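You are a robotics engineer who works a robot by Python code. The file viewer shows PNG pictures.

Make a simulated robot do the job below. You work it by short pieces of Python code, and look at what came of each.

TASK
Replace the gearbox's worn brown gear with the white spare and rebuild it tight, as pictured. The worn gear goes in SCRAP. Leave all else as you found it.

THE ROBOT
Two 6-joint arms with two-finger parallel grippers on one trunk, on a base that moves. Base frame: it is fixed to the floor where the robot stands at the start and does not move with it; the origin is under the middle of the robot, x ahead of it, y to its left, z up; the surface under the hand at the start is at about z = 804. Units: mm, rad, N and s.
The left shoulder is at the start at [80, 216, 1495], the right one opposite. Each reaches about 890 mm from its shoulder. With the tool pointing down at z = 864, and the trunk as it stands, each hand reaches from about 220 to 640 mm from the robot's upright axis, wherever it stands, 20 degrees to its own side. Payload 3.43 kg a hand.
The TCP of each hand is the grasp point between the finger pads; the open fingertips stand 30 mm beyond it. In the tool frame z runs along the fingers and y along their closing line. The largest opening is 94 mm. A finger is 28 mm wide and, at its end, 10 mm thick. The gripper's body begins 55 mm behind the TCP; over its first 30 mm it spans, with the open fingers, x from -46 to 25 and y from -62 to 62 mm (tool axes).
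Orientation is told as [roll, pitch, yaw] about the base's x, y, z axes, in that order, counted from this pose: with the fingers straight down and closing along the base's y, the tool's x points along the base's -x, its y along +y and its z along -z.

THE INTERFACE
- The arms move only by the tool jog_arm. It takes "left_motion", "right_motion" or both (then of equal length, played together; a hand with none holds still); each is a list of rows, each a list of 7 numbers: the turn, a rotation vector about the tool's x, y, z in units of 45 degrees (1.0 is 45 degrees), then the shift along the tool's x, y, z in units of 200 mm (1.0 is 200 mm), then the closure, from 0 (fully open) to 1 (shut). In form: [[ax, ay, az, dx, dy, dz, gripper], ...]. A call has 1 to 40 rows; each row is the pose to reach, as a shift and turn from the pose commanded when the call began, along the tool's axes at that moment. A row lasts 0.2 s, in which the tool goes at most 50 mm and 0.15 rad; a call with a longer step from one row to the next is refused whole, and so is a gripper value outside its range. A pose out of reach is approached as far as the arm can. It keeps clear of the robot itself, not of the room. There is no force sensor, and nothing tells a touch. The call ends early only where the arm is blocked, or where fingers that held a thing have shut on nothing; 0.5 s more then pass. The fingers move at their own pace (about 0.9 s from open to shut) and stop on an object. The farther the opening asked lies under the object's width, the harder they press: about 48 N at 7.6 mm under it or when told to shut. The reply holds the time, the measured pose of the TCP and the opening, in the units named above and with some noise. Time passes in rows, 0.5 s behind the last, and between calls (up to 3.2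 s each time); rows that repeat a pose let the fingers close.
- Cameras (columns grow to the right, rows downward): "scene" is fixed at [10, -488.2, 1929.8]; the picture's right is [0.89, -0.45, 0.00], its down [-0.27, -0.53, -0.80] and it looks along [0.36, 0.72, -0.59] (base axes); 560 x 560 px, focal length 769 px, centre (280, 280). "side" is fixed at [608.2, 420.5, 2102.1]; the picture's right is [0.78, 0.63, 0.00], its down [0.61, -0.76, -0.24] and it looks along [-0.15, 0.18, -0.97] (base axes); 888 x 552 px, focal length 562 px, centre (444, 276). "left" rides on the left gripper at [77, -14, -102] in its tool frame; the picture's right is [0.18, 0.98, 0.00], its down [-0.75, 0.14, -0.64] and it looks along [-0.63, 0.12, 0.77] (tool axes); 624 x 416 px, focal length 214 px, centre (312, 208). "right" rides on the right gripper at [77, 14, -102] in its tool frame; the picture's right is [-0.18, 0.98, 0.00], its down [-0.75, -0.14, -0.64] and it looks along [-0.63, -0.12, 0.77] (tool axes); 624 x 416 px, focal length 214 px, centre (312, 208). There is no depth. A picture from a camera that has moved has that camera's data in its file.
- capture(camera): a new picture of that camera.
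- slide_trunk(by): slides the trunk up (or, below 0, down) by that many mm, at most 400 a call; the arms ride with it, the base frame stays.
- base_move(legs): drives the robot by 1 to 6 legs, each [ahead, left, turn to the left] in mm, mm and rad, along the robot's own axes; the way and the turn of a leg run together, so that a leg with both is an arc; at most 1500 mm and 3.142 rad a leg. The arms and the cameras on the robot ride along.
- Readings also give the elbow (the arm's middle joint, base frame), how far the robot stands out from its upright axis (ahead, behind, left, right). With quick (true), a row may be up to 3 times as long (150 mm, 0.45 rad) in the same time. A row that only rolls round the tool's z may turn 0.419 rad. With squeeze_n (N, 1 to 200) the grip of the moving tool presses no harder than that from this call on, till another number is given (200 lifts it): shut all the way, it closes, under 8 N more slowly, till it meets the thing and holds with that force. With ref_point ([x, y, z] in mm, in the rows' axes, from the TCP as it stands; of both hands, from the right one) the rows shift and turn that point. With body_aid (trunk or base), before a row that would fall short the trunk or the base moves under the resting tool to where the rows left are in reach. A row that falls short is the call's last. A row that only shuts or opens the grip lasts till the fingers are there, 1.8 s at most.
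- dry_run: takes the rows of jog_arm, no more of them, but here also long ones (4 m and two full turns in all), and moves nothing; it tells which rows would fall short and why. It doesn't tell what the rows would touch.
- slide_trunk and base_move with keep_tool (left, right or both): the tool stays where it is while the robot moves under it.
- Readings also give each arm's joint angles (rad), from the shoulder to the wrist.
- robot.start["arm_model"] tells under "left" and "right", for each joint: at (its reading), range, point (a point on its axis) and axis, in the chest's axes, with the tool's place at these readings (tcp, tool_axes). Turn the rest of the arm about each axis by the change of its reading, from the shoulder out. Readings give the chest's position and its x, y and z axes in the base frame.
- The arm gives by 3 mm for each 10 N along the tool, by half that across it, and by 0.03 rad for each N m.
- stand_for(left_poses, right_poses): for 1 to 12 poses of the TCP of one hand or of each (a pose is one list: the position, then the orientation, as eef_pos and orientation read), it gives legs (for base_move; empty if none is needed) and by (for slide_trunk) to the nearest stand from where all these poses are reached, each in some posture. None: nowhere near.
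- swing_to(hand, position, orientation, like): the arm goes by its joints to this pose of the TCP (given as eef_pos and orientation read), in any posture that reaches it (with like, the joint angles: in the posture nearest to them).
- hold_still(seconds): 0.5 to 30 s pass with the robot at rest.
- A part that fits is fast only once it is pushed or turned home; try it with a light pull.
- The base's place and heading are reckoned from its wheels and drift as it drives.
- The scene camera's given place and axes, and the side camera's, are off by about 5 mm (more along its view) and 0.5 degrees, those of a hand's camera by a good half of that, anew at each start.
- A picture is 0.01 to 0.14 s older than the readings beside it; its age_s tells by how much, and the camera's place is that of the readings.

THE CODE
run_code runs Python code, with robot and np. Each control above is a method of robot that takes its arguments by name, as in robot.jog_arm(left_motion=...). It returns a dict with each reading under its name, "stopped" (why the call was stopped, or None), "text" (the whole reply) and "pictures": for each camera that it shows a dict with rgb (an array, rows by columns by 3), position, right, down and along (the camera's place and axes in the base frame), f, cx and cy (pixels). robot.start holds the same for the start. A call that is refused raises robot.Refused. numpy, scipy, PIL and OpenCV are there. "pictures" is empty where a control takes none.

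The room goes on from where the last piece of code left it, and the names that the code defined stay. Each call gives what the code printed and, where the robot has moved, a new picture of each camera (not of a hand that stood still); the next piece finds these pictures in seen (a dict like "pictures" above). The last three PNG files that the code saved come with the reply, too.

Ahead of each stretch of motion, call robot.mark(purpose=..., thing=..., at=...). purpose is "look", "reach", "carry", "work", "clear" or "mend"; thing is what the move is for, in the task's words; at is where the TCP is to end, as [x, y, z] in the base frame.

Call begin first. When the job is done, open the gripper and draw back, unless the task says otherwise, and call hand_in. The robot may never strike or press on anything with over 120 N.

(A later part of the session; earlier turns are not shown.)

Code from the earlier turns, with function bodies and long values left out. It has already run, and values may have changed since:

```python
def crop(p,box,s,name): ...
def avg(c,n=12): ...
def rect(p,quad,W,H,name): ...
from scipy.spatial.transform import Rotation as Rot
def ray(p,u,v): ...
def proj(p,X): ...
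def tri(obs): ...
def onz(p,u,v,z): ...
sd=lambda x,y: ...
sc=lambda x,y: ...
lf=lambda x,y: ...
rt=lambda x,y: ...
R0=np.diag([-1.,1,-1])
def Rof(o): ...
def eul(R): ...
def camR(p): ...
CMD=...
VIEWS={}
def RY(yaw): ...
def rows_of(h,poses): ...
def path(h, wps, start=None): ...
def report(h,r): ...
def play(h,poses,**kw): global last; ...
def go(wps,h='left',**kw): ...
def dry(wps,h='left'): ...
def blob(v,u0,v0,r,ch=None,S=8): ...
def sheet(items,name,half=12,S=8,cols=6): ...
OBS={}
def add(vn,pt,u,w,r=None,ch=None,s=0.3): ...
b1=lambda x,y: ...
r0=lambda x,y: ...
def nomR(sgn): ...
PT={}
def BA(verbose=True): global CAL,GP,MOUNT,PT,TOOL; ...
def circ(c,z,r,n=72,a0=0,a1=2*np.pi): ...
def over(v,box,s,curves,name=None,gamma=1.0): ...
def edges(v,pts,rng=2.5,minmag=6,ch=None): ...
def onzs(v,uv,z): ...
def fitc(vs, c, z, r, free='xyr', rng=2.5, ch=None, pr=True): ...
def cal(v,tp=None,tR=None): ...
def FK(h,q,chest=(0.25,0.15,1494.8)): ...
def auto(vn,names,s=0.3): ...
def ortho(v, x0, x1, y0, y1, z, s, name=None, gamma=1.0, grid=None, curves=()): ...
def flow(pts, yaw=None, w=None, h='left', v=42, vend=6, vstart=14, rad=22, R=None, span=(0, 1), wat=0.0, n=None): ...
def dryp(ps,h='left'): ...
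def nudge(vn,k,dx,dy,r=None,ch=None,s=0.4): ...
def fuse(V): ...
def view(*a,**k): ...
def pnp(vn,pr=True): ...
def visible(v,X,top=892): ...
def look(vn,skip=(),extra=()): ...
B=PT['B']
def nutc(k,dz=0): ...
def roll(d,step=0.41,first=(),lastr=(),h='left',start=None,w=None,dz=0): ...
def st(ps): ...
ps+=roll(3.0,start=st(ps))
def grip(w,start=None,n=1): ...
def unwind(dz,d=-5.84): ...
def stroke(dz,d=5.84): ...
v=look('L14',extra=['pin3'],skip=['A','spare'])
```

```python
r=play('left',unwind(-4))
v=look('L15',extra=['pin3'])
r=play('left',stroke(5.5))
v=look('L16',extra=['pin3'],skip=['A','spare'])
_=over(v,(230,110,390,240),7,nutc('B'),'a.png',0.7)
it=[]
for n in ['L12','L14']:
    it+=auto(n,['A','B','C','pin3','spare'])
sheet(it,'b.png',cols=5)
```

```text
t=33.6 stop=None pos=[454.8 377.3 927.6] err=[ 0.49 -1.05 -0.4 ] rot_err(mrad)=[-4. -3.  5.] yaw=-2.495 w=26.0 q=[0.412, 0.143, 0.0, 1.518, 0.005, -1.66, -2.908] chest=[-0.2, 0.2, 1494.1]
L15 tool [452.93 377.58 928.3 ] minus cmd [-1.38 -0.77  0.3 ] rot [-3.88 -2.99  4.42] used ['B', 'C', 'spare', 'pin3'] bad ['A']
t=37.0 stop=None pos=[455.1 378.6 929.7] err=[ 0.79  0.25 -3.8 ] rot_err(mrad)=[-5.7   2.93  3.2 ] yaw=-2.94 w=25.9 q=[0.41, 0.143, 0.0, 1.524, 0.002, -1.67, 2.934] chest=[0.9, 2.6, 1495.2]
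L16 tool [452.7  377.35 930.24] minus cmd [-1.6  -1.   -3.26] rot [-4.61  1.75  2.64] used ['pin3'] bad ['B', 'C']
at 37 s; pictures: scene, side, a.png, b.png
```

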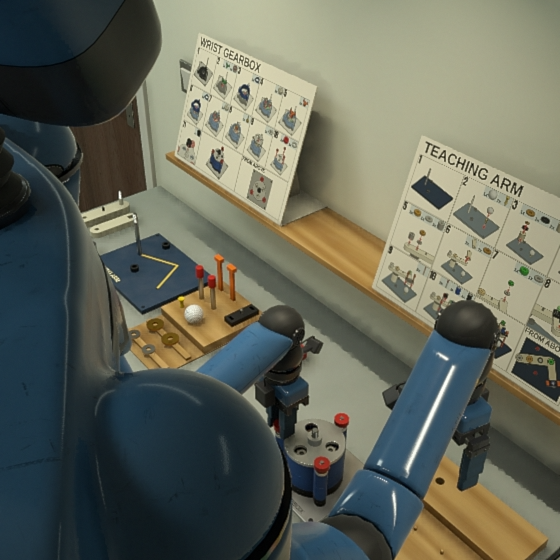

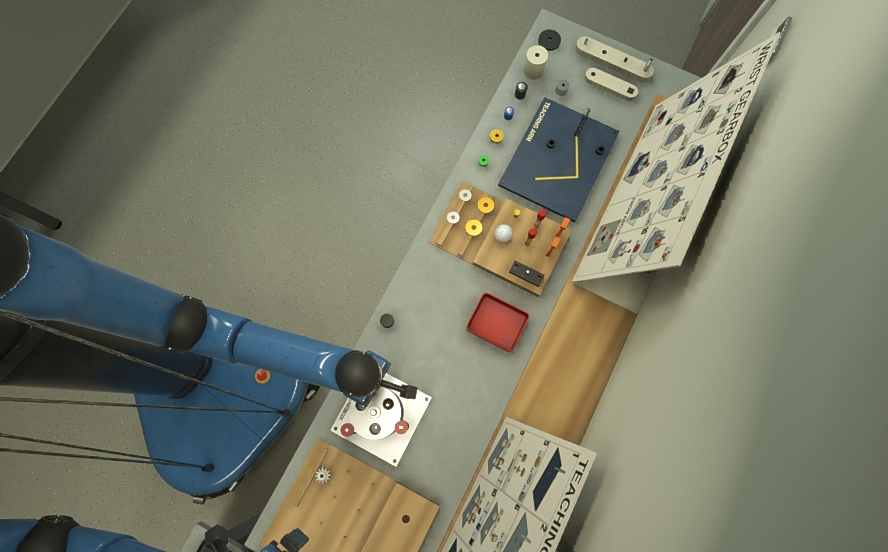

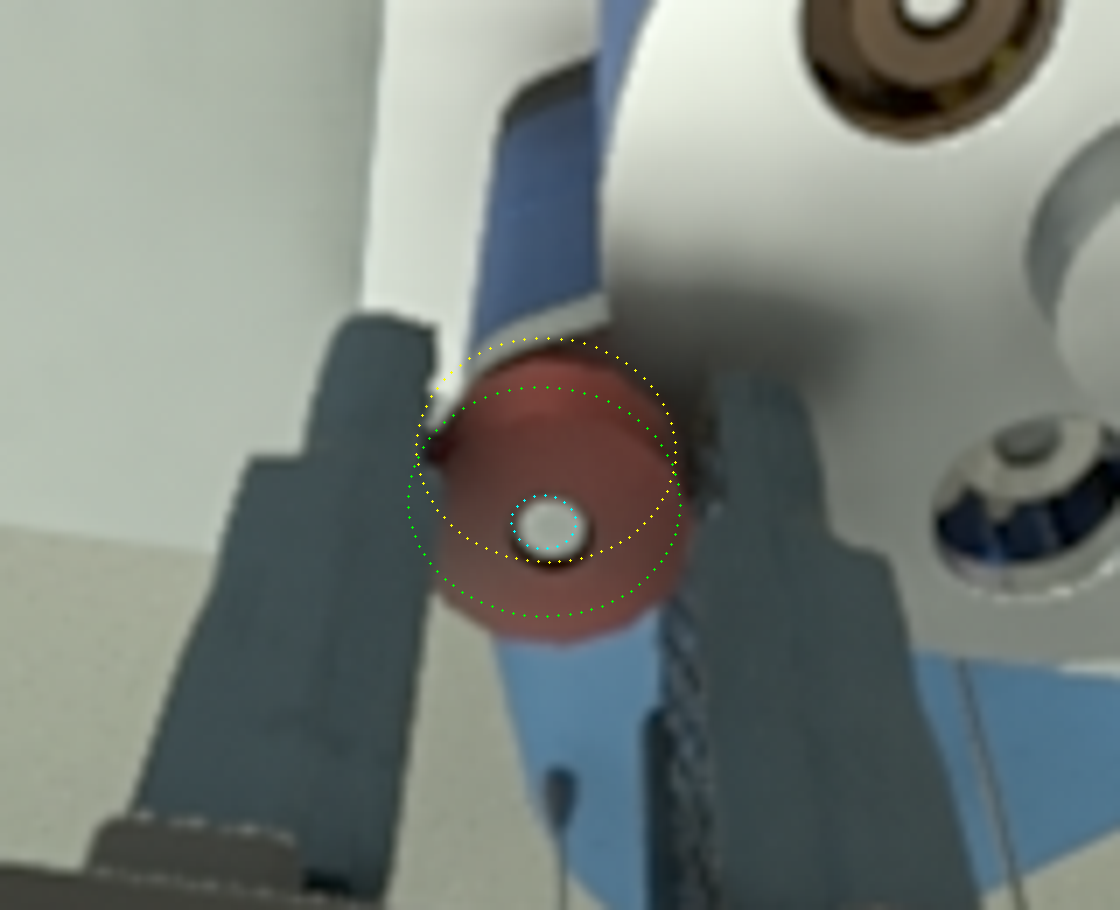

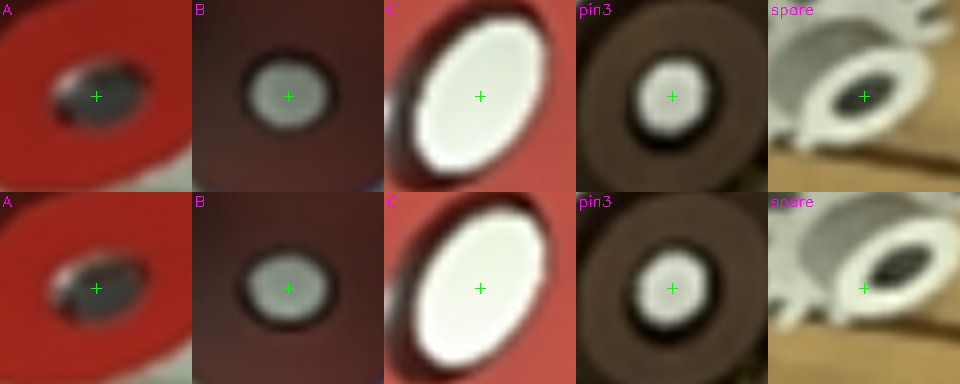

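```python
for k in [k for k in OBS if k[0] in('L11','L12','L14','L16')]: del OBS[k]
def zest(r):
    p=robot.capture(camera='left')['pictures']['left']
    return np.mean([r['left_eef_pos'][2],p['position'][2]-101.3,FK('left',r['left_joint angles'],r['chest position'])[0][2]-0.5])
NST=3
for i in range(2):
    r=play('left',unwind(-4.3));z0=zest(r)
    r=play('left',stroke(5.5));z1=zest(r);NST+=1
    print('stroke',NST,z0,z1,CMD['left']['p'][2])
    if z1-z0>3.6 or r['stopped']: break
v=cal(view('L17'))
_=over(v,(230,110,390,240),7,nutc('B'),'a.png',0.7)
```

```text
t=41.8 stop=None pos=[455.8 378.1 929.4] err=[ 1.49 -0.25  0.2 ] rot_err(mrad)=[-1.99  6.   -0.01] yaw=-2.5 w=26.2 q=[0.412, 0.147, 0.0, 1.515, 0.002, -1.667, -2.911] chest=[0.6, -1.4, 1494.7]
t=45.2 stop=None pos=[455.7 378.8 930.2] err=[ 1.39  0.45 -4.5 ] rot_err(mrad)=[-4.52  2.15  2.19] yaw=-2.941 w=26.1 q=[0.41, 0.143, 0.0, 1.529, 0.002, -1.674, 2.932] chest=[0.7, 1.4, 1494.6]
stroke 4 928.5769812190125 930.9228858088446 934.7
t=50.0 stop=None pos=[455.2 377.9 929.2] err=[ 0.89 -0.45 -1.2 ] rot_err(mrad)=[-0.78  4.4  -4.  ] yaw=-2.504 w=26.2 q=[0.41, 0.145, 0.0, 1.518, 0.0, -1.667, -2.913] chest=[-0.0, 0.6, 1494.6]
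t=53.5 stop=None pos=[455.9 378.6 936.8] err=[1.59 0.25 0.9 ] rot_err(mrad)=[0.98 0.2  1.19] yaw=-2.942 w=26.1 q=[0.41, 0.145, 0.0, 1.541, 0.0, -1.686, 2.93] chest=[-0.0, 0.5, 1494.6]
stroke 5 928.6901525259977 936.706723268035 935.9000000000001
at 53 s; pictures: scene, left, side, a.png
```

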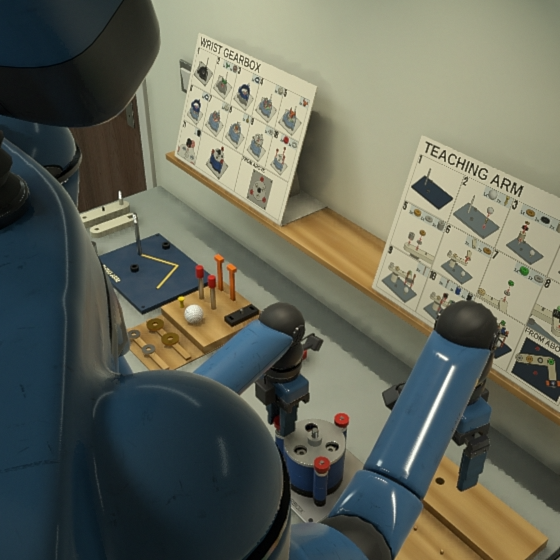

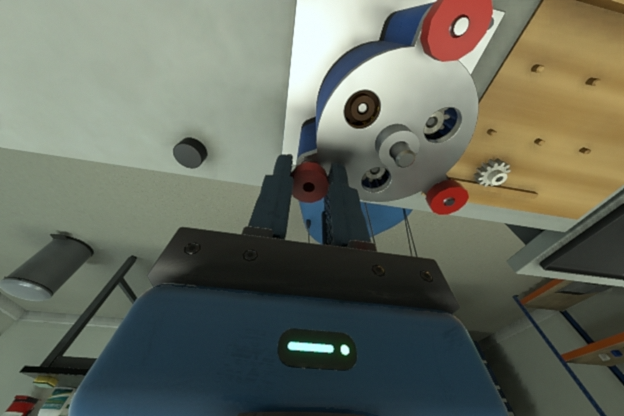

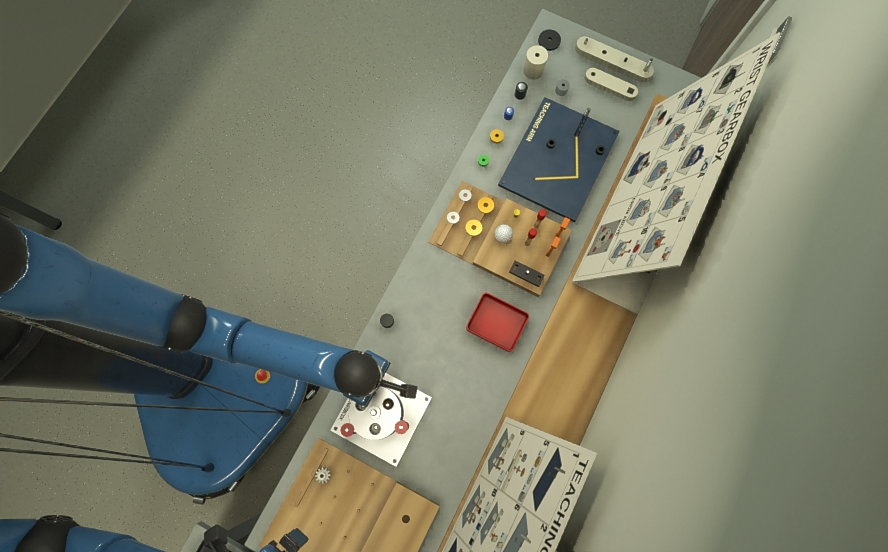

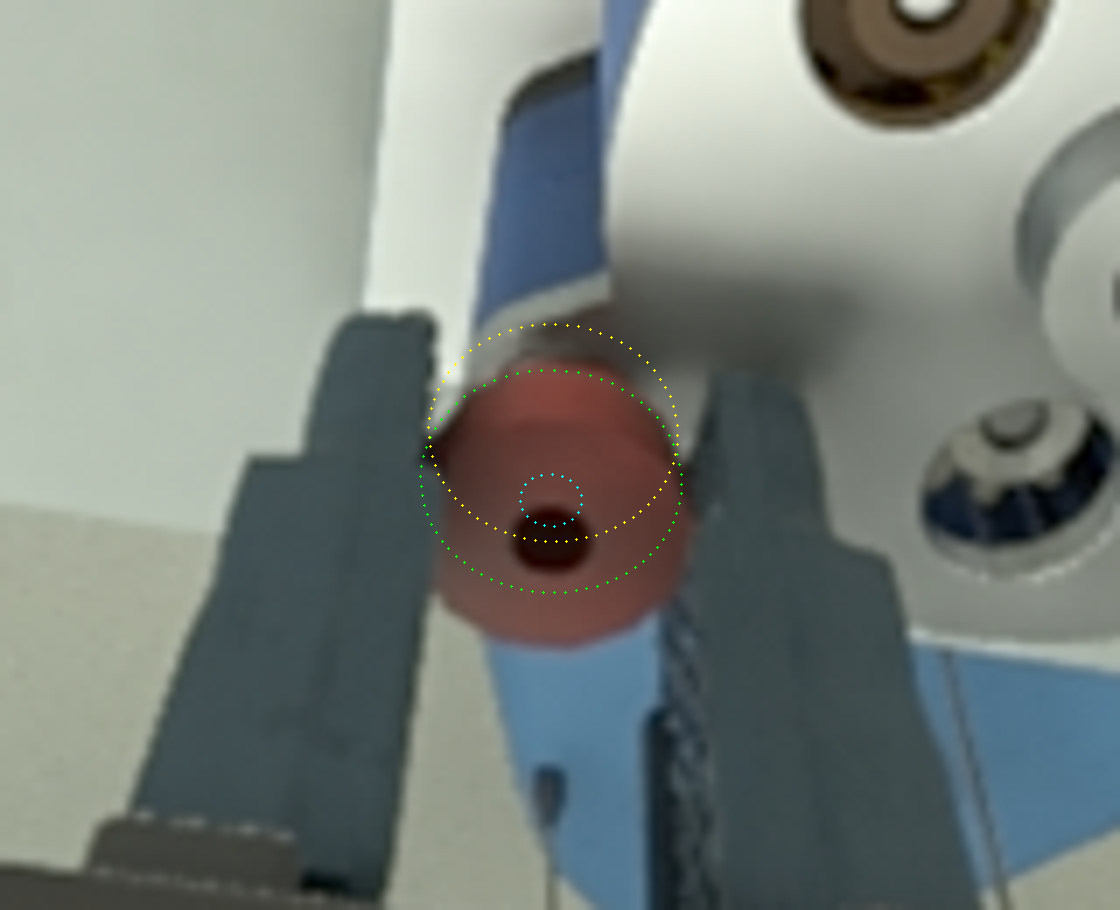

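```python
NP={'B':np.array([388,449,830.5]),'C':np.array([366,552,830.5]),'A':np.array([356,602,830.5])}
robot.mark(purpose='carry',thing='red nut',at=list(NP['B']))
r=play('left',flow([[453.6,378.3,966]],vstart=6))
v=look('L18',extra=['pin3'])
_=over(v,(230,110,390,240),7,[circ(PT['B'],891.5,10,30)],'a.png',0.6)
s=view('S18','scene');_=over(cal(s),(260,385,360,485),10,[],'b.png',0.6)
def toolview(V):
    # the view in a frame fixed to the tool: origin at the TCP, z up (minus tool z), x away from the camera
    return cal(V,np.zeros(3),R0)
tv=toolview(VIEWS['L18']);fitc([(tv,-60,60)],[0,0],-16.5,13.7,'xy',4);fitc([(tv,0,360)],[0,0],-16.5,3.8,'xyr',3);fitc([(tv,130,230)],[0,0],-26.5,13.7,'xy',3)
```

```text
t=54.7 stop=None pos=[453.1 378.7 966.6] err=[-0.5  0.4  0.6] rot_err(mrad)=[ 2.94  0.59 -0.81] yaw=-2.944 w=26.1 q=[0.412, 0.143, 0.0, 1.637, -0.002, -1.78, 2.929] chest=[0.4, 0.8, 1494.6]
L18 tool [451.78 378.55 967.06] minus cmd [-1.82  0.25  1.06] rot [ 1.91 -0.59 -0.07] used ['h2', 'h4', 'C', 'spare', 'pin3'] bad ['A', 'B']
{'x': -1.7, 'y': -0.26, 'z': -16.5, 'r': 13.7} n 29 mad px 0.13
{'x': -1.45, 'y': -0.17, 'z': -16.5, 'r': 4.03} n 90 mad px 0.10
{'x': -1.06, 'y': -0.17, 'z': -26.5, 'r': 13.7} n 25 mad px 0.11
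at 55 s; pictures: scene, left, side, a.png, b.png
```

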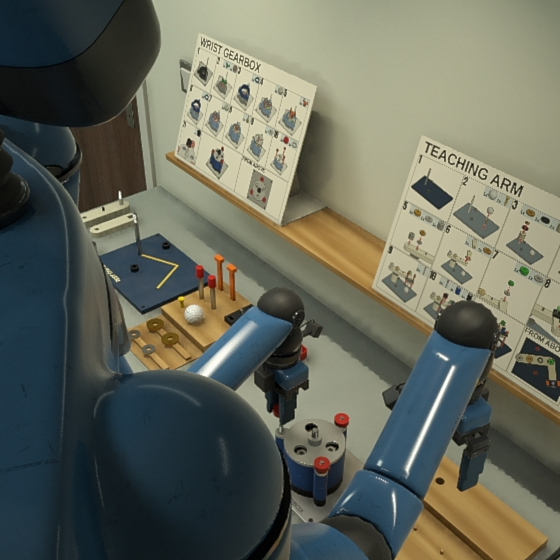

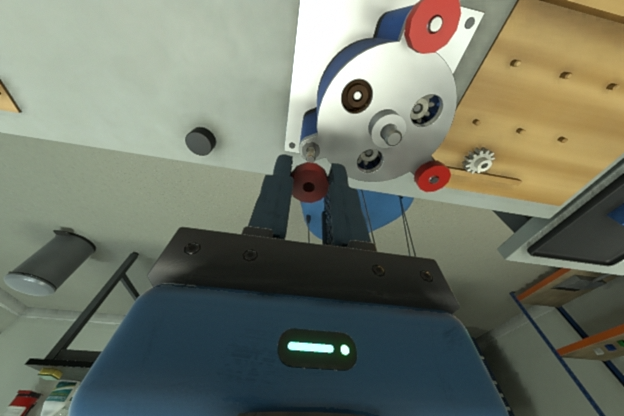

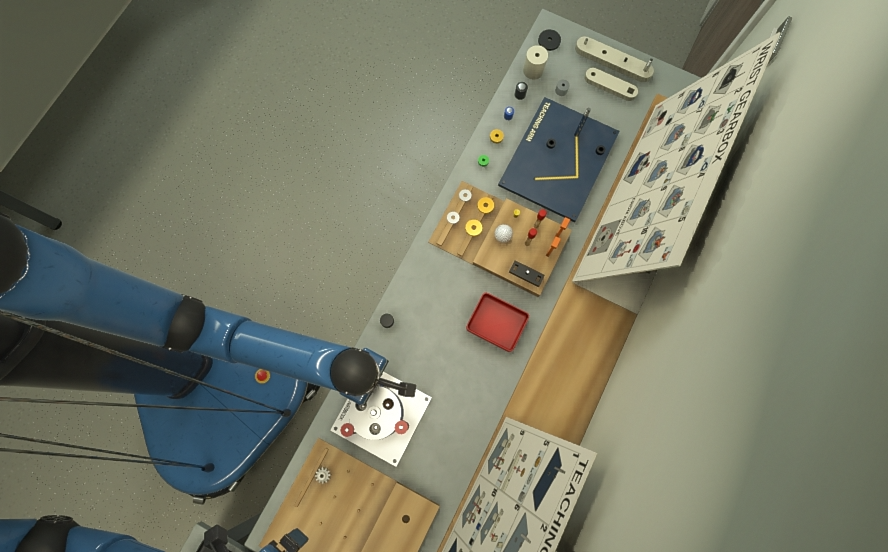

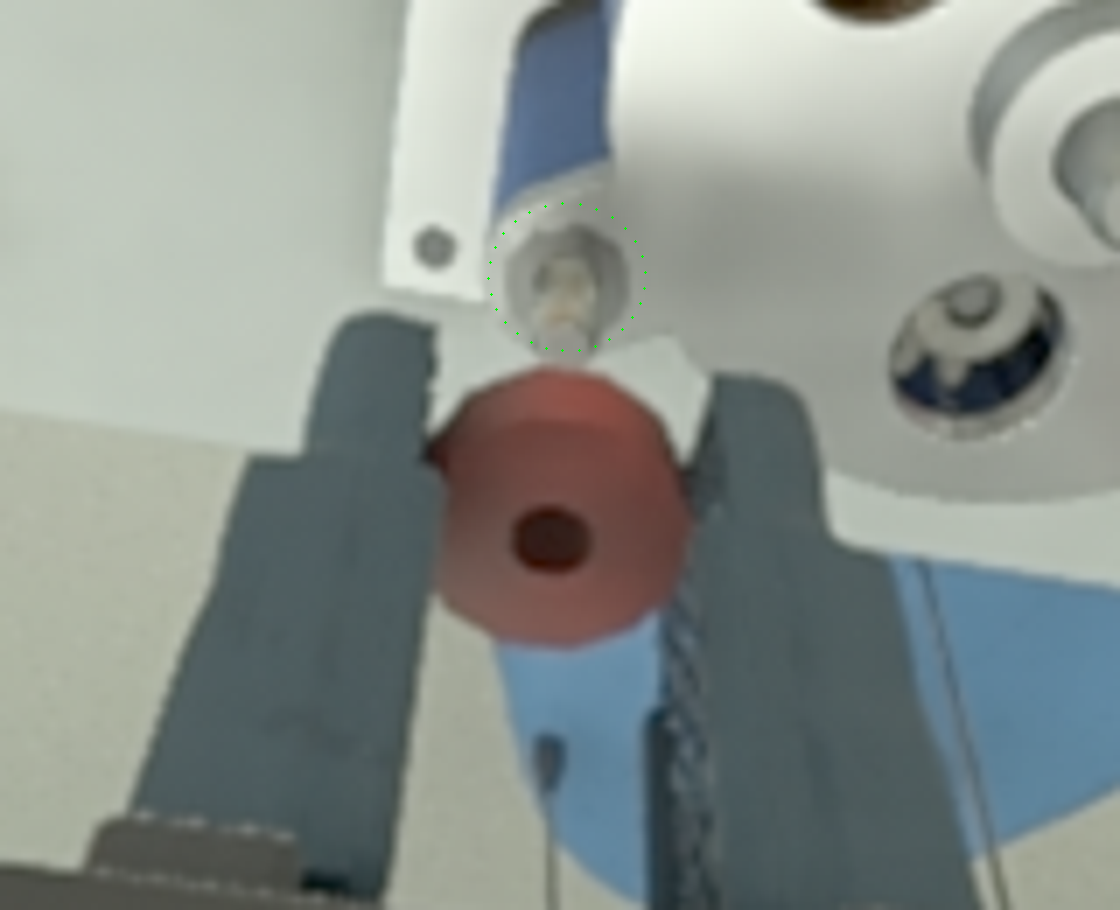

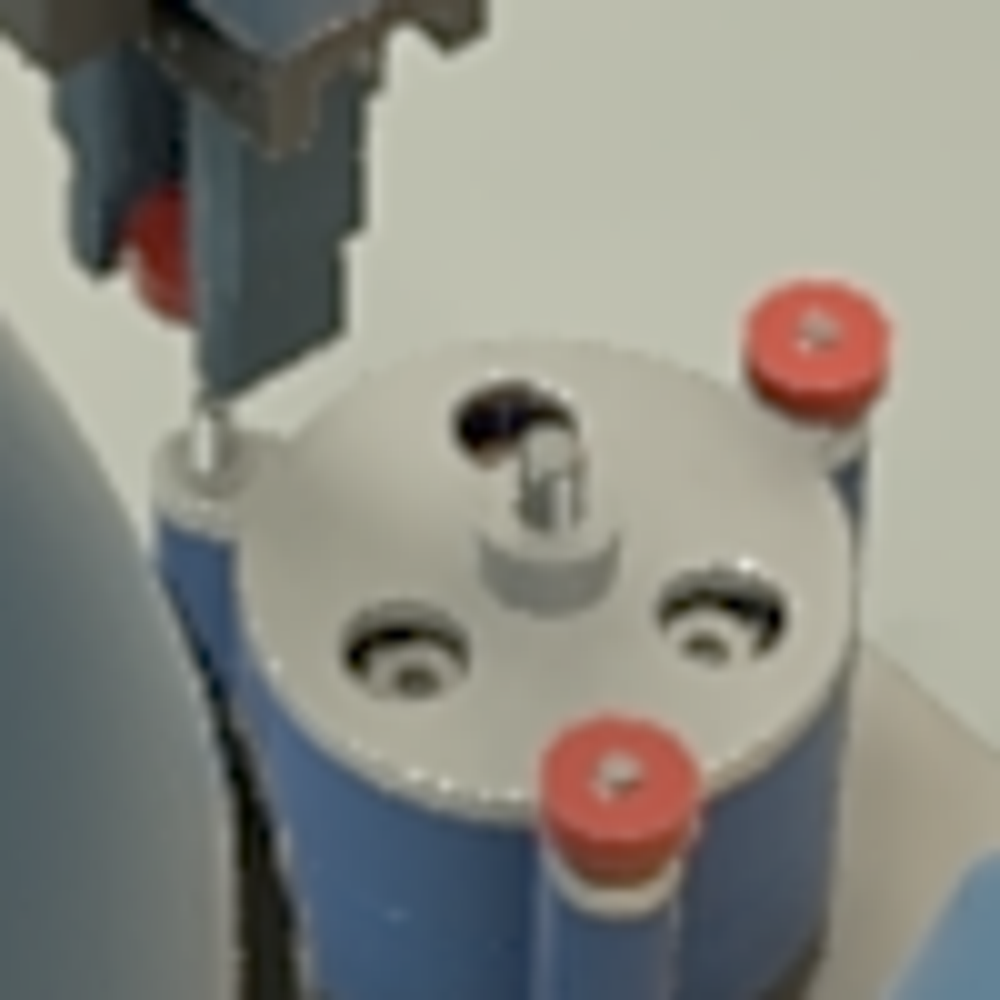

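```python
q=NP['B']
ps=flow([[q[0],q[1],960],q],rad=30);dryp(ps)
r=play('left',ps);print(zest(r))
v=look('L19')
_=over(v,(230,110,390,240),7,[],'a.png',0.6)
```

```text
8 every row is in reach
t=56.8 stop=None pos=[389.  448.6 829.2] err=[ 1.  -0.4 -1.3] rot_err(mrad)=[ 0.98  0.2  -0.81] yaw=-2.944 w=26.1 q=[0.648, 0.131, 0.0, 1.222, 0.0, -1.351, 2.691] chest=[0.3, 0.6, 1494.6]
829.6122103116201
L19 tool [386.75 448.21 829.56] minus cmd [-1.25 -0.79 -0.94] rot [ 0.65 -1.06 -1.34] used ['h2'] bad []
at 57 s; pictures: scene, left, side, a.png
```

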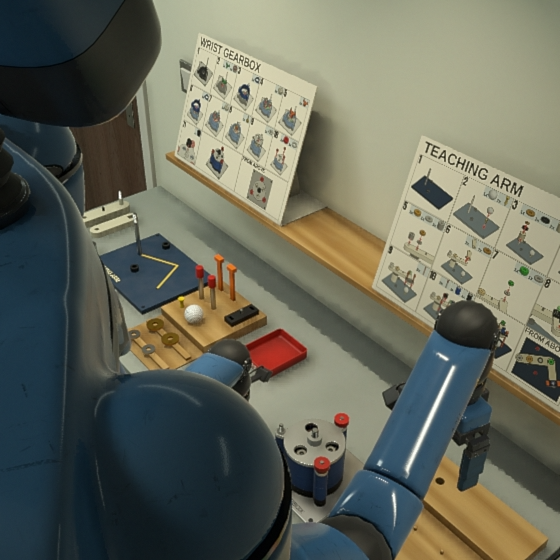

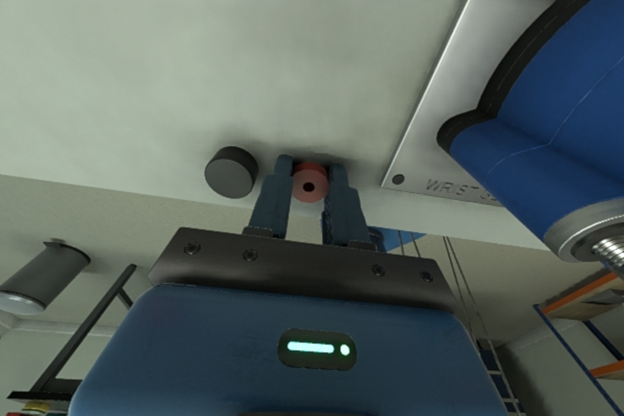

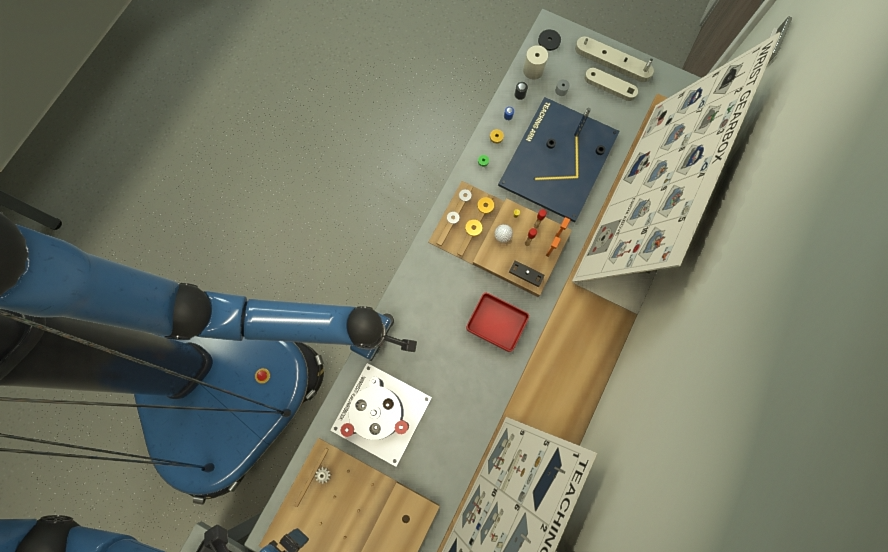

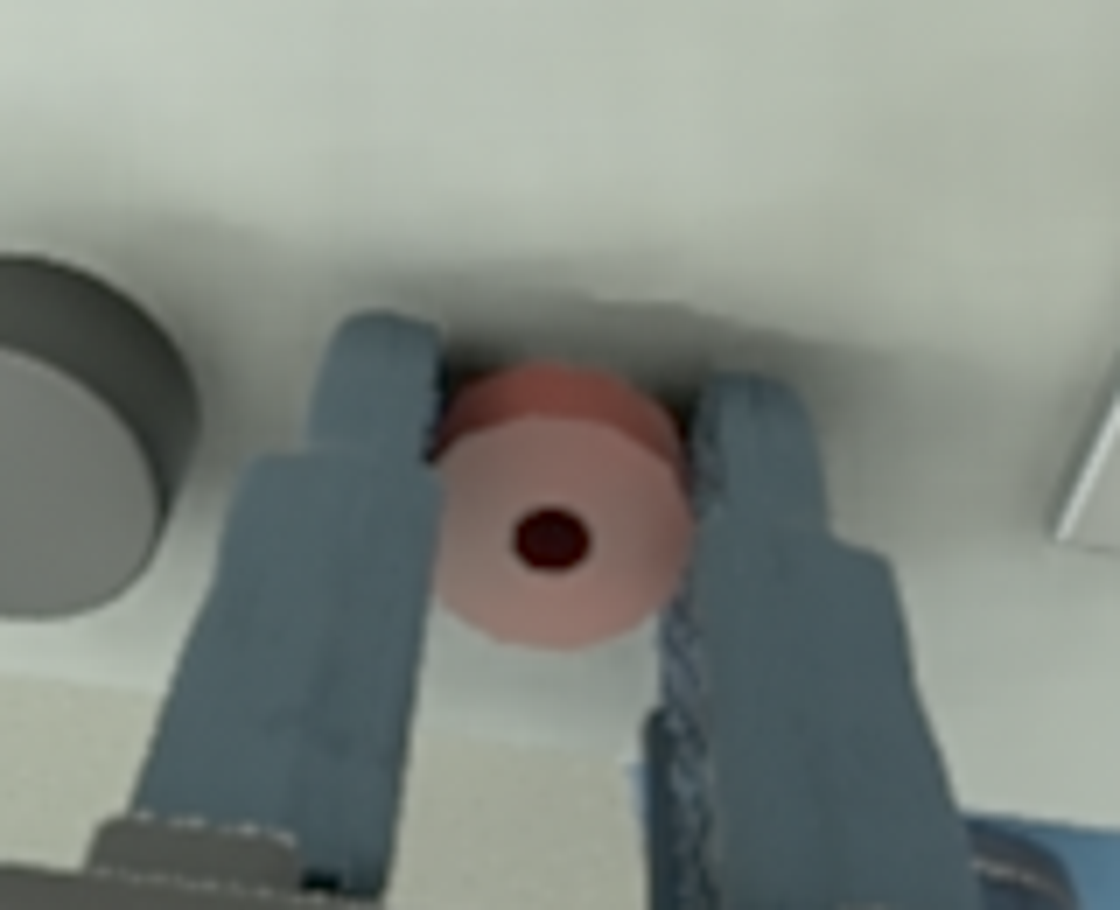

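```python
robot.mark(purpose='clear',thing='red nut',at=list(NP['B']))
r=play('left',grip(38))
v=look('L20')
C=PT['C'];q=NP['B']
ps=flow([[q[0],q[1],965],[C[0],C[1],965],[C[0],C[1],926]],yaw=0.0,span=(85,-8),rad=30);dryp(ps)
robot.mark(purpose='reach',thing='red nut',at=[C[0],C[1],926])
r=play('left',ps)
v=look('L21',skip=['B'])
_=over(v,(230,110,390,240),7,nutc('C'),'a.png',0.7)
_=over(CAL['L20'],(230,110,390,240),7,[],'b.png',0.6)
_=over(CAL['L20'],(524,180,624,290),10,[],'c.png',0.7)
for n in ['L19','L20']: fitc([(CAL[n],0,360)],q,812.5,4,'xyr',3)
```

```text
t=57.5 stop=None pos=[388.5 448.9 830.3] err=[ 0.5 -0.1 -0.2] rot_err(mrad)=[ 0.98  0.2  -0.81] yaw=-2.944 w=38.2 q=[0.649, 0.133, 0.0, 1.218, 0.0, -1.351, 2.691] chest=[0.1, 0.6, 1494.6]
L20 tool [386.4  448.77 830.09] minus cmd [-1.6  -0.23 -0.41] rot [ 1.03 -0.67 -0.63] used ['h2'] bad []
27 left hand would fall short: row 25, 26, 27 (row 25: joint 6 at its end (1 is at the shoulder); short by 6.0 mm and 3.176 rad; another posture of the arm reaches the last pose; with body_aid the robot looks for a place from which the rows are in reach)
t=63.4 stop=None pos=[559.  344.4 925. ] err=[ 0.01  0.96 -1.  ] rot_err(mrad)=[-2.    1.99  5.  ] yaw=0.005 w=38.2 q=[0.264, 0.417, 0.0, 1.117, 0.002, -1.538, -0.262] chest=[0.3, 0.7, 1494.6]
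L21 tool [559.88 345.27 925.73] minus cmd [ 0.9   1.82 -0.27] rot [-2.13  2.35  3.8 ] used ['h3', 'h4', 'C', 'hole'] bad []
{'x': 387.81, 'y': 448.53, 'z': 812.5, 'r': 3.94} n 90 mad px 0.01
{'x': 387.27, 'y': 448.81, 'z': 812.5, 'r': 3.93} n 90 mad px 0.10
at 63 s; pictures: scene, left, side, a.png, b.png, c.png
```

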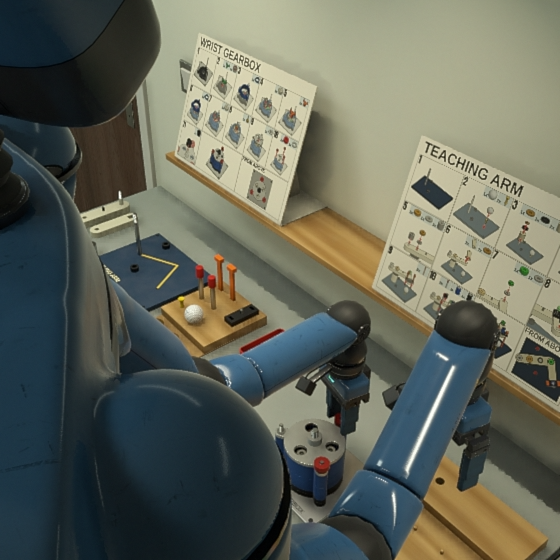

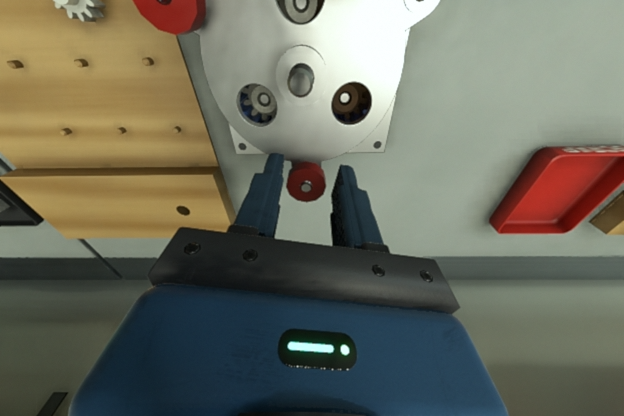

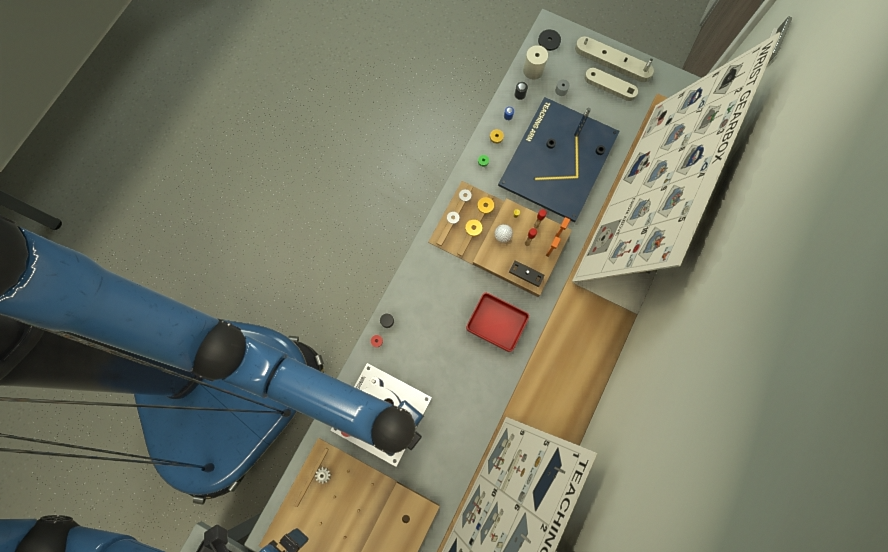

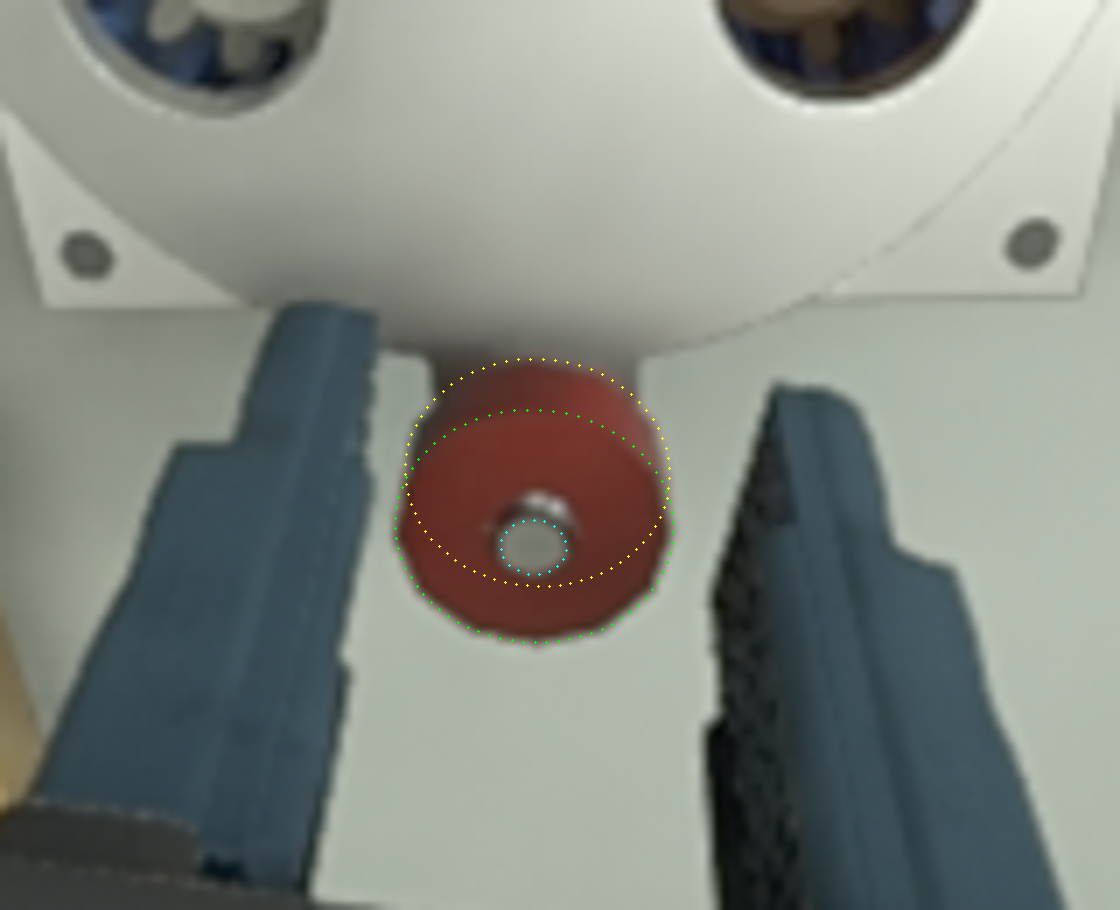

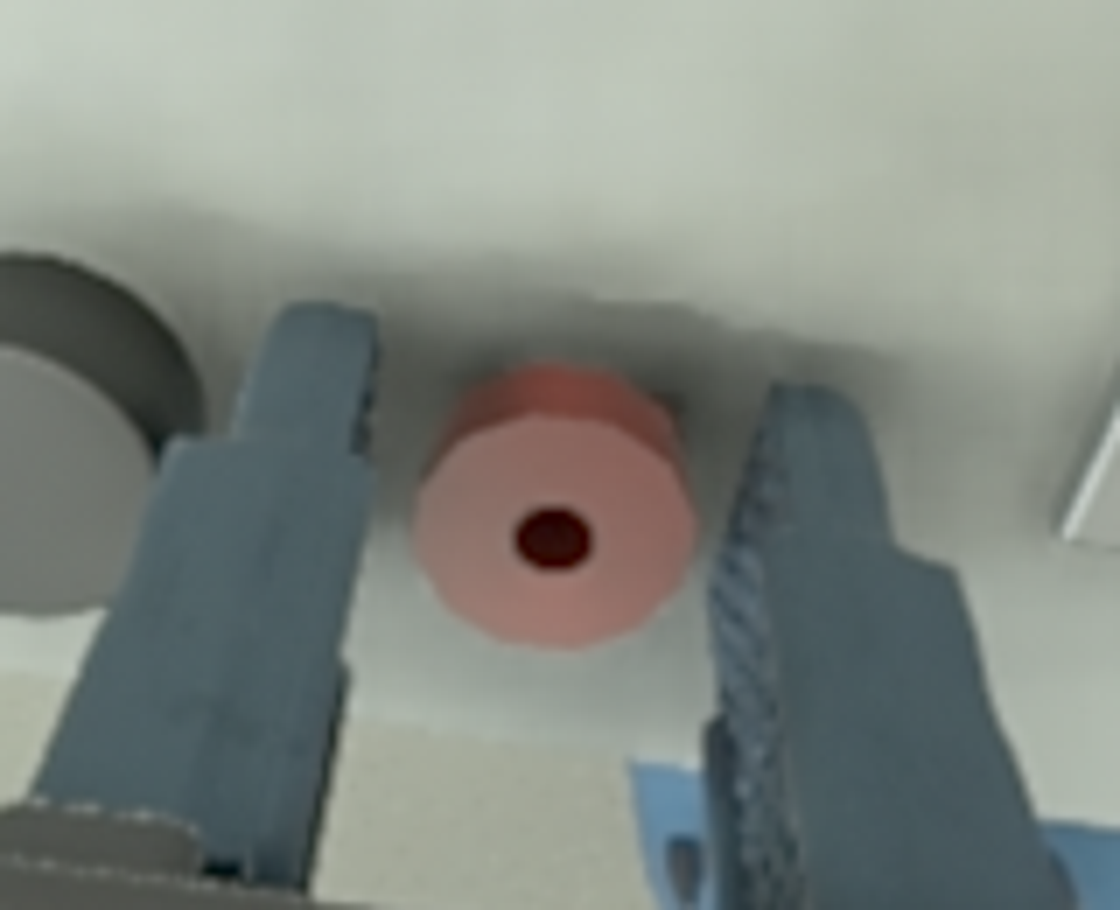

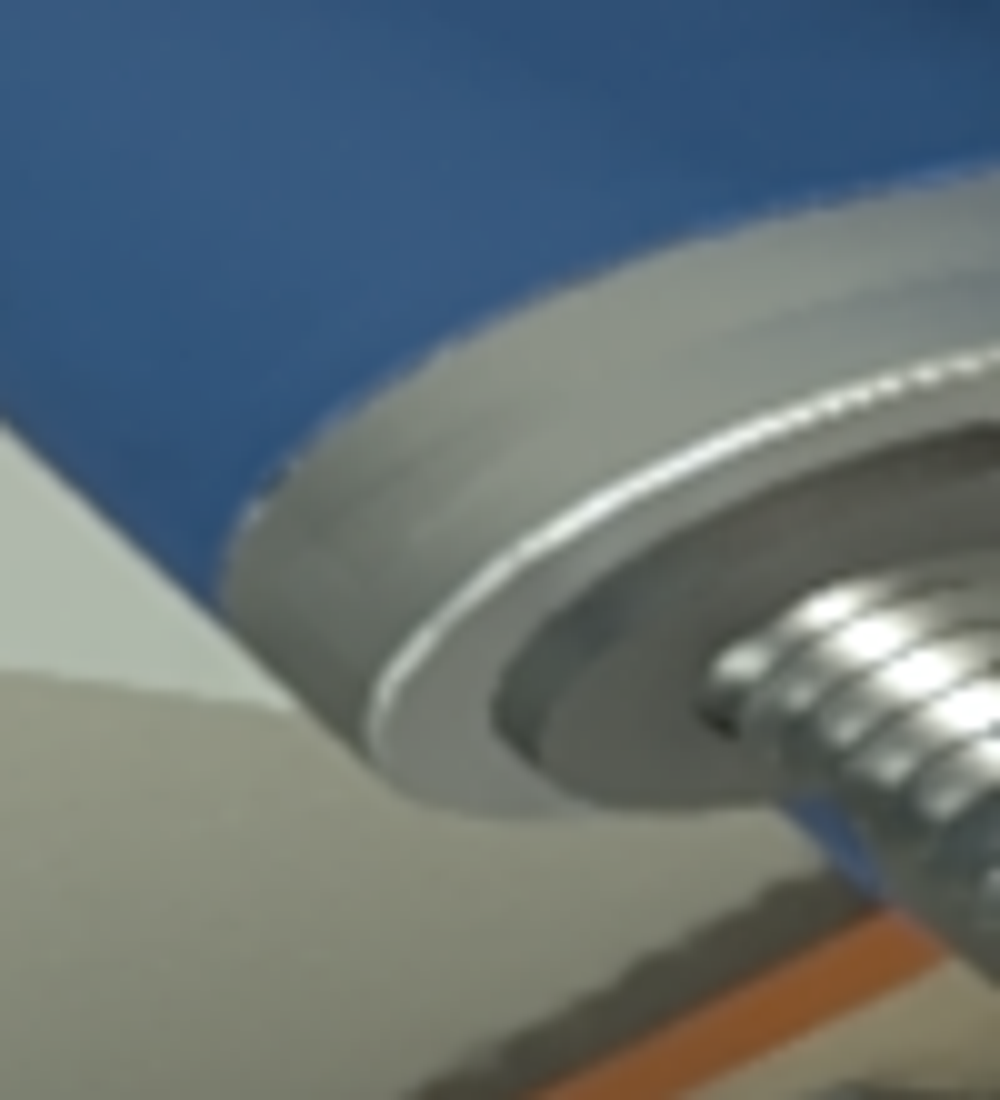

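```python
def rows_of(h,poses):
    c=CMD[h];rows=[];prev=np.zeros(3)
    for p,R,w in poses:
        rv=Rot.from_matrix(c['R'].T@R).as_rotvec();a=np.linalg.norm(rv)
        if a>1e-6:
            alt=rv*(1-2*np.pi/a)
            if np.linalg.norm(alt-prev)<np.linalg.norm(rv-prev): rv=alt
        prev=rv
        rows.append([*(rv/(np.pi/4)),*(c['R'].T@(np.array(p,float)-c['p'])/200),float(np.clip(1-w/94,0,1))])
    return [[float(x) for x in r] for r in rows]
def unscrew(first,shift):
    c=CMD['left']
    ps=[(c['p']+shift,c['R'],c['w'])];ps+=grip(0,st(ps));ps+=roll(first,first=(0.1,0.2),start=st(ps))
    r=play('left',ps)
    if r['stopped']: return
    for i in range(4):
        r=play('left',unwind(0))
        if r['stopped']: return
        z0=zest(r)
        r=play('left',stroke(1.2 if i<3 else 6));z1=zest(r)
        print('stroke',i+1,z0,z1,CMD['left']['p'][2])
        if r['stopped']: return
robot.mark(purpose='work',thing='red nut',at=[C[0],C[1],935])
unscrew(3.19,np.array([-0.4,-0.9,0]))
v=cal(view('L22'))
_=over(v,(230,110,390,240),7,nutc('C'),'a.png',0.7)
```

```text
t=66.6 stop=None pos=[560.7 343.3 925.5] err=[ 2.11  0.76 -0.5 ] rot_err(mrad)=[ 1.25 -4.94  3.19] yaw=-3.09 w=26.1 q=[0.258, 0.41, 0.0, 1.133, -0.002, -1.538, 2.934] chest=[1.9, 1.2, 1495.1]
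t=71.1 stop=None pos=[558.2 343.4 925.1] err=[-0.39  0.86 -0.9 ] rot_err(mrad)=[-2.3   2.17  1.  ] yaw=-2.649 w=26.1 q=[0.26, 0.414, 0.0, 1.124, 0.0, -1.541, -2.908] chest=[0.6, -0.2, 1495.8]
t=74.5 stop=None pos=[558.  343.  927.3] err=[-0.59  0.46  0.1 ] rot_err(mrad)=[-0.14  3.   -0.81] yaw=-3.094 w=25.7 q=[0.26, 0.41, 0.0, 1.133, -0.002, -1.546, 2.93] chest=[1.0, -0.0, 1495.8]
stroke 1 925.3565721633519 927.044873174063 927.2
t=79.3 stop=None pos=[559.  343.9 927.5] err=[0.41 1.36 0.3 ] rot_err(mrad)=[-2.77  3.05  0.  ] yaw=-2.65 w=26.3 q=[0.26, 0.414, 0.0, 1.129, 0.002, -1.548, -2.913] chest=[0.7, -0.3, 1495.8]
t=82.8 stop=None pos=[558.3 342.  927.9] err=[-0.29 -0.54 -0.5 ] rot_err(mrad)=[2.   0.1  1.19] yaw=-3.092 w=26.3 q=[0.258, 0.412, 0.0, 1.138, -0.002, -1.55, 2.934] chest=[0.6, -0.0, 1495.8]
stroke 2 927.2841664176703 928.7691308366522 928.4000000000001
t=87.5 stop=None pos=[559.1 341.9 927.7] err=[ 0.51 -0.64 -0.7 ] rot_err(mrad)=[2.64 1.42 1.  ] yaw=-2.649 w=26.6 q=[0.257, 0.412, 0.0, 1.134, -0.003, -1.55, -2.908] chest=[0.6, -0.0, 1495.9]
t=90.9 stop=None pos=[558.1 342.9 929.1] err=[-0.49  0.36 -0.5 ] rot_err(mrad)=[ 4.04 -0.81 -2.81] yaw=-3.096 w=26.6 q=[0.258, 0.408, 0.0, 1.147, -0.003, -1.552, 2.93] chest=[1.0, 0.1, 1495.8]
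stroke 3 928.2808392926017 929.526386445801 929.6000000000001
t=95.7 stop=None pos=[558.5 342.8 929.4] err=[-0.09  0.26 -0.2 ] rot_err(mrad)=[-3.65  2.58  2.  ] yaw=-2.648 w=26.6 q=[0.262, 0.412, 0.0, 1.138, 0.002, -1.555, -2.908] chest=[0.8, -0.4, 1495.8]
t=99.2 stop=None pos=[558.9 342.7 934.3] err=[ 0.31  0.16 -1.3 ] rot_err(mrad)=[4.9  2.24 1.18] yaw=-3.092 w=26.6 q=[0.257, 0.408, 0.0, 1.161, -0.003, -1.569, 2.934] chest=[0.5, -0.1, 1495.8]
stroke 4 929.7363650507868 934.8725634164421 935.6000000000001
at 99 s; pictures: scene, left, side, a.png
```

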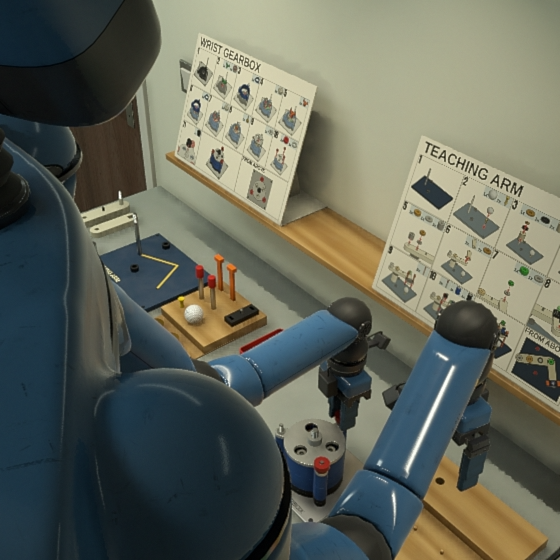

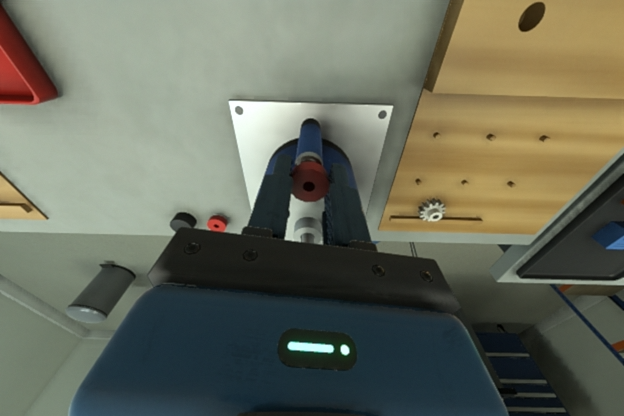

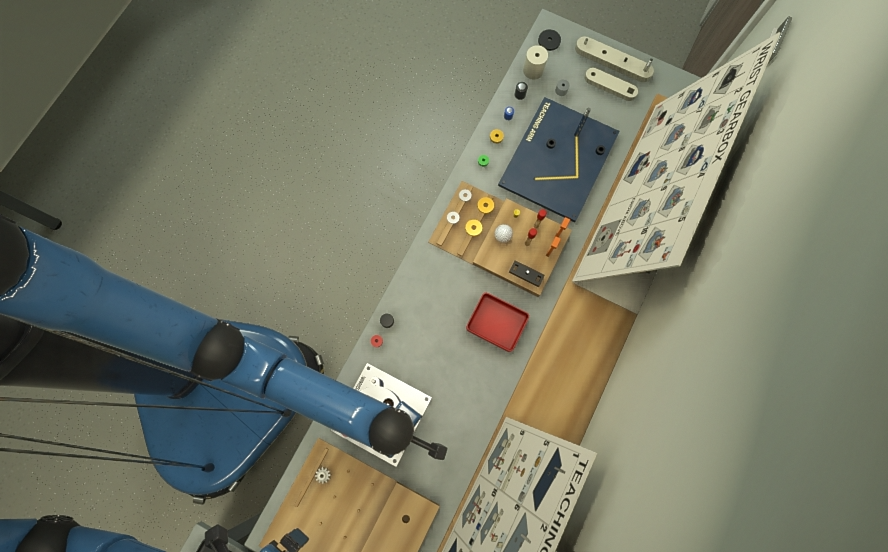

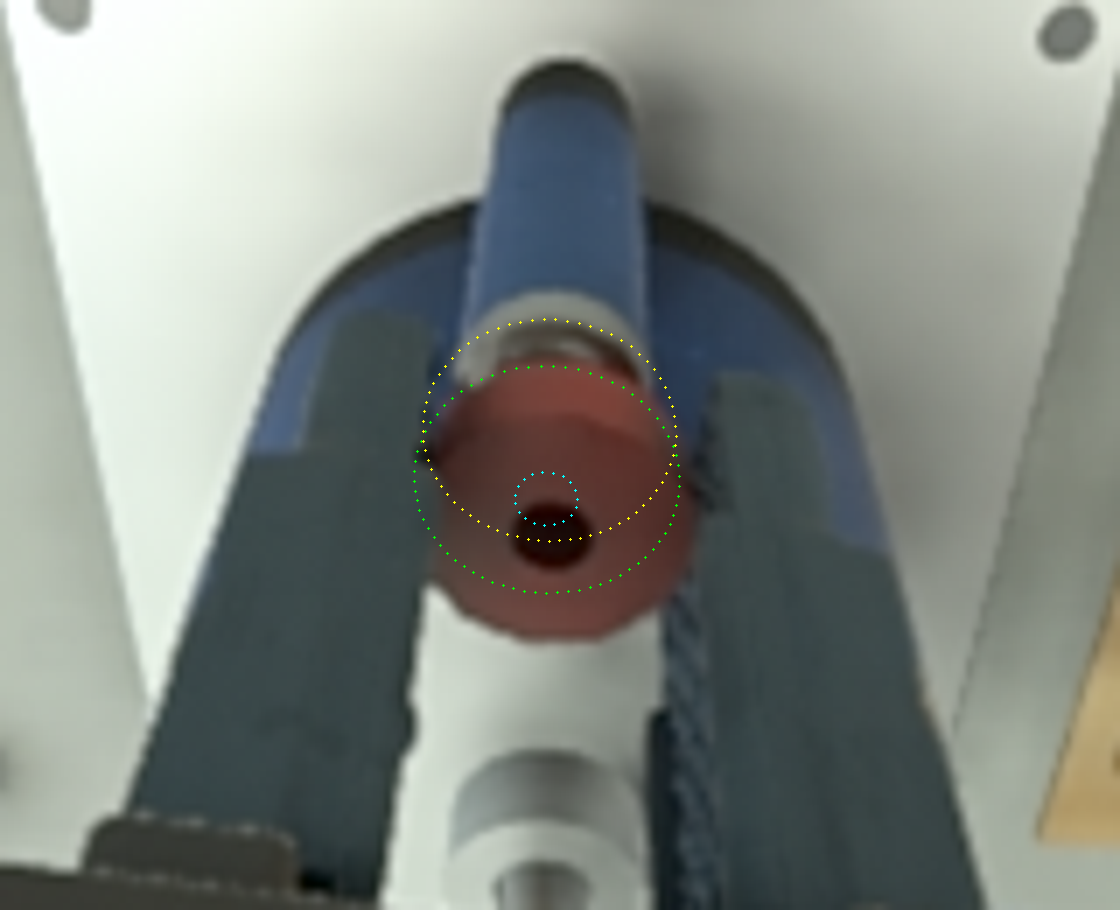

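```python
q=NP['C'];q[2]=831;c=CMD['left']['p']
robot.mark(purpose='carry',thing='red nut',at=list(q))
ps=flow([[c[0],c[1],975],[q[0],q[1],955],q],yaw=3.34,span=(30,-40),rad=40,vstart=6);dryp(ps)
r=play('left',ps);print(zest(r))
v=look('L23',skip=['A','B','C'])
_=over(v,(230,110,390,240),7,[],'a.png',0.6)
```

```text
14 every row is in reach
t=102.3 stop=None pos=[367.  552.9 831.3] err=[1.  0.9 0.3] rot_err(mrad)=[-3.14  0.39 -0.81] yaw=-2.944 w=26.6 q=[0.867, 0.321, 0.0, 0.96, 0.003, -1.283, 2.468] chest=[0.9, -0.1, 1495.8]
831.4140379426661
L23 tool [364.02 552.21 831.27] minus cmd [-1.98  0.21  0.27] rot [-4.14 -0.41 -1.84] used ['h2'] bad []
at 102 s; pictures: scene, left, side, a.png
```

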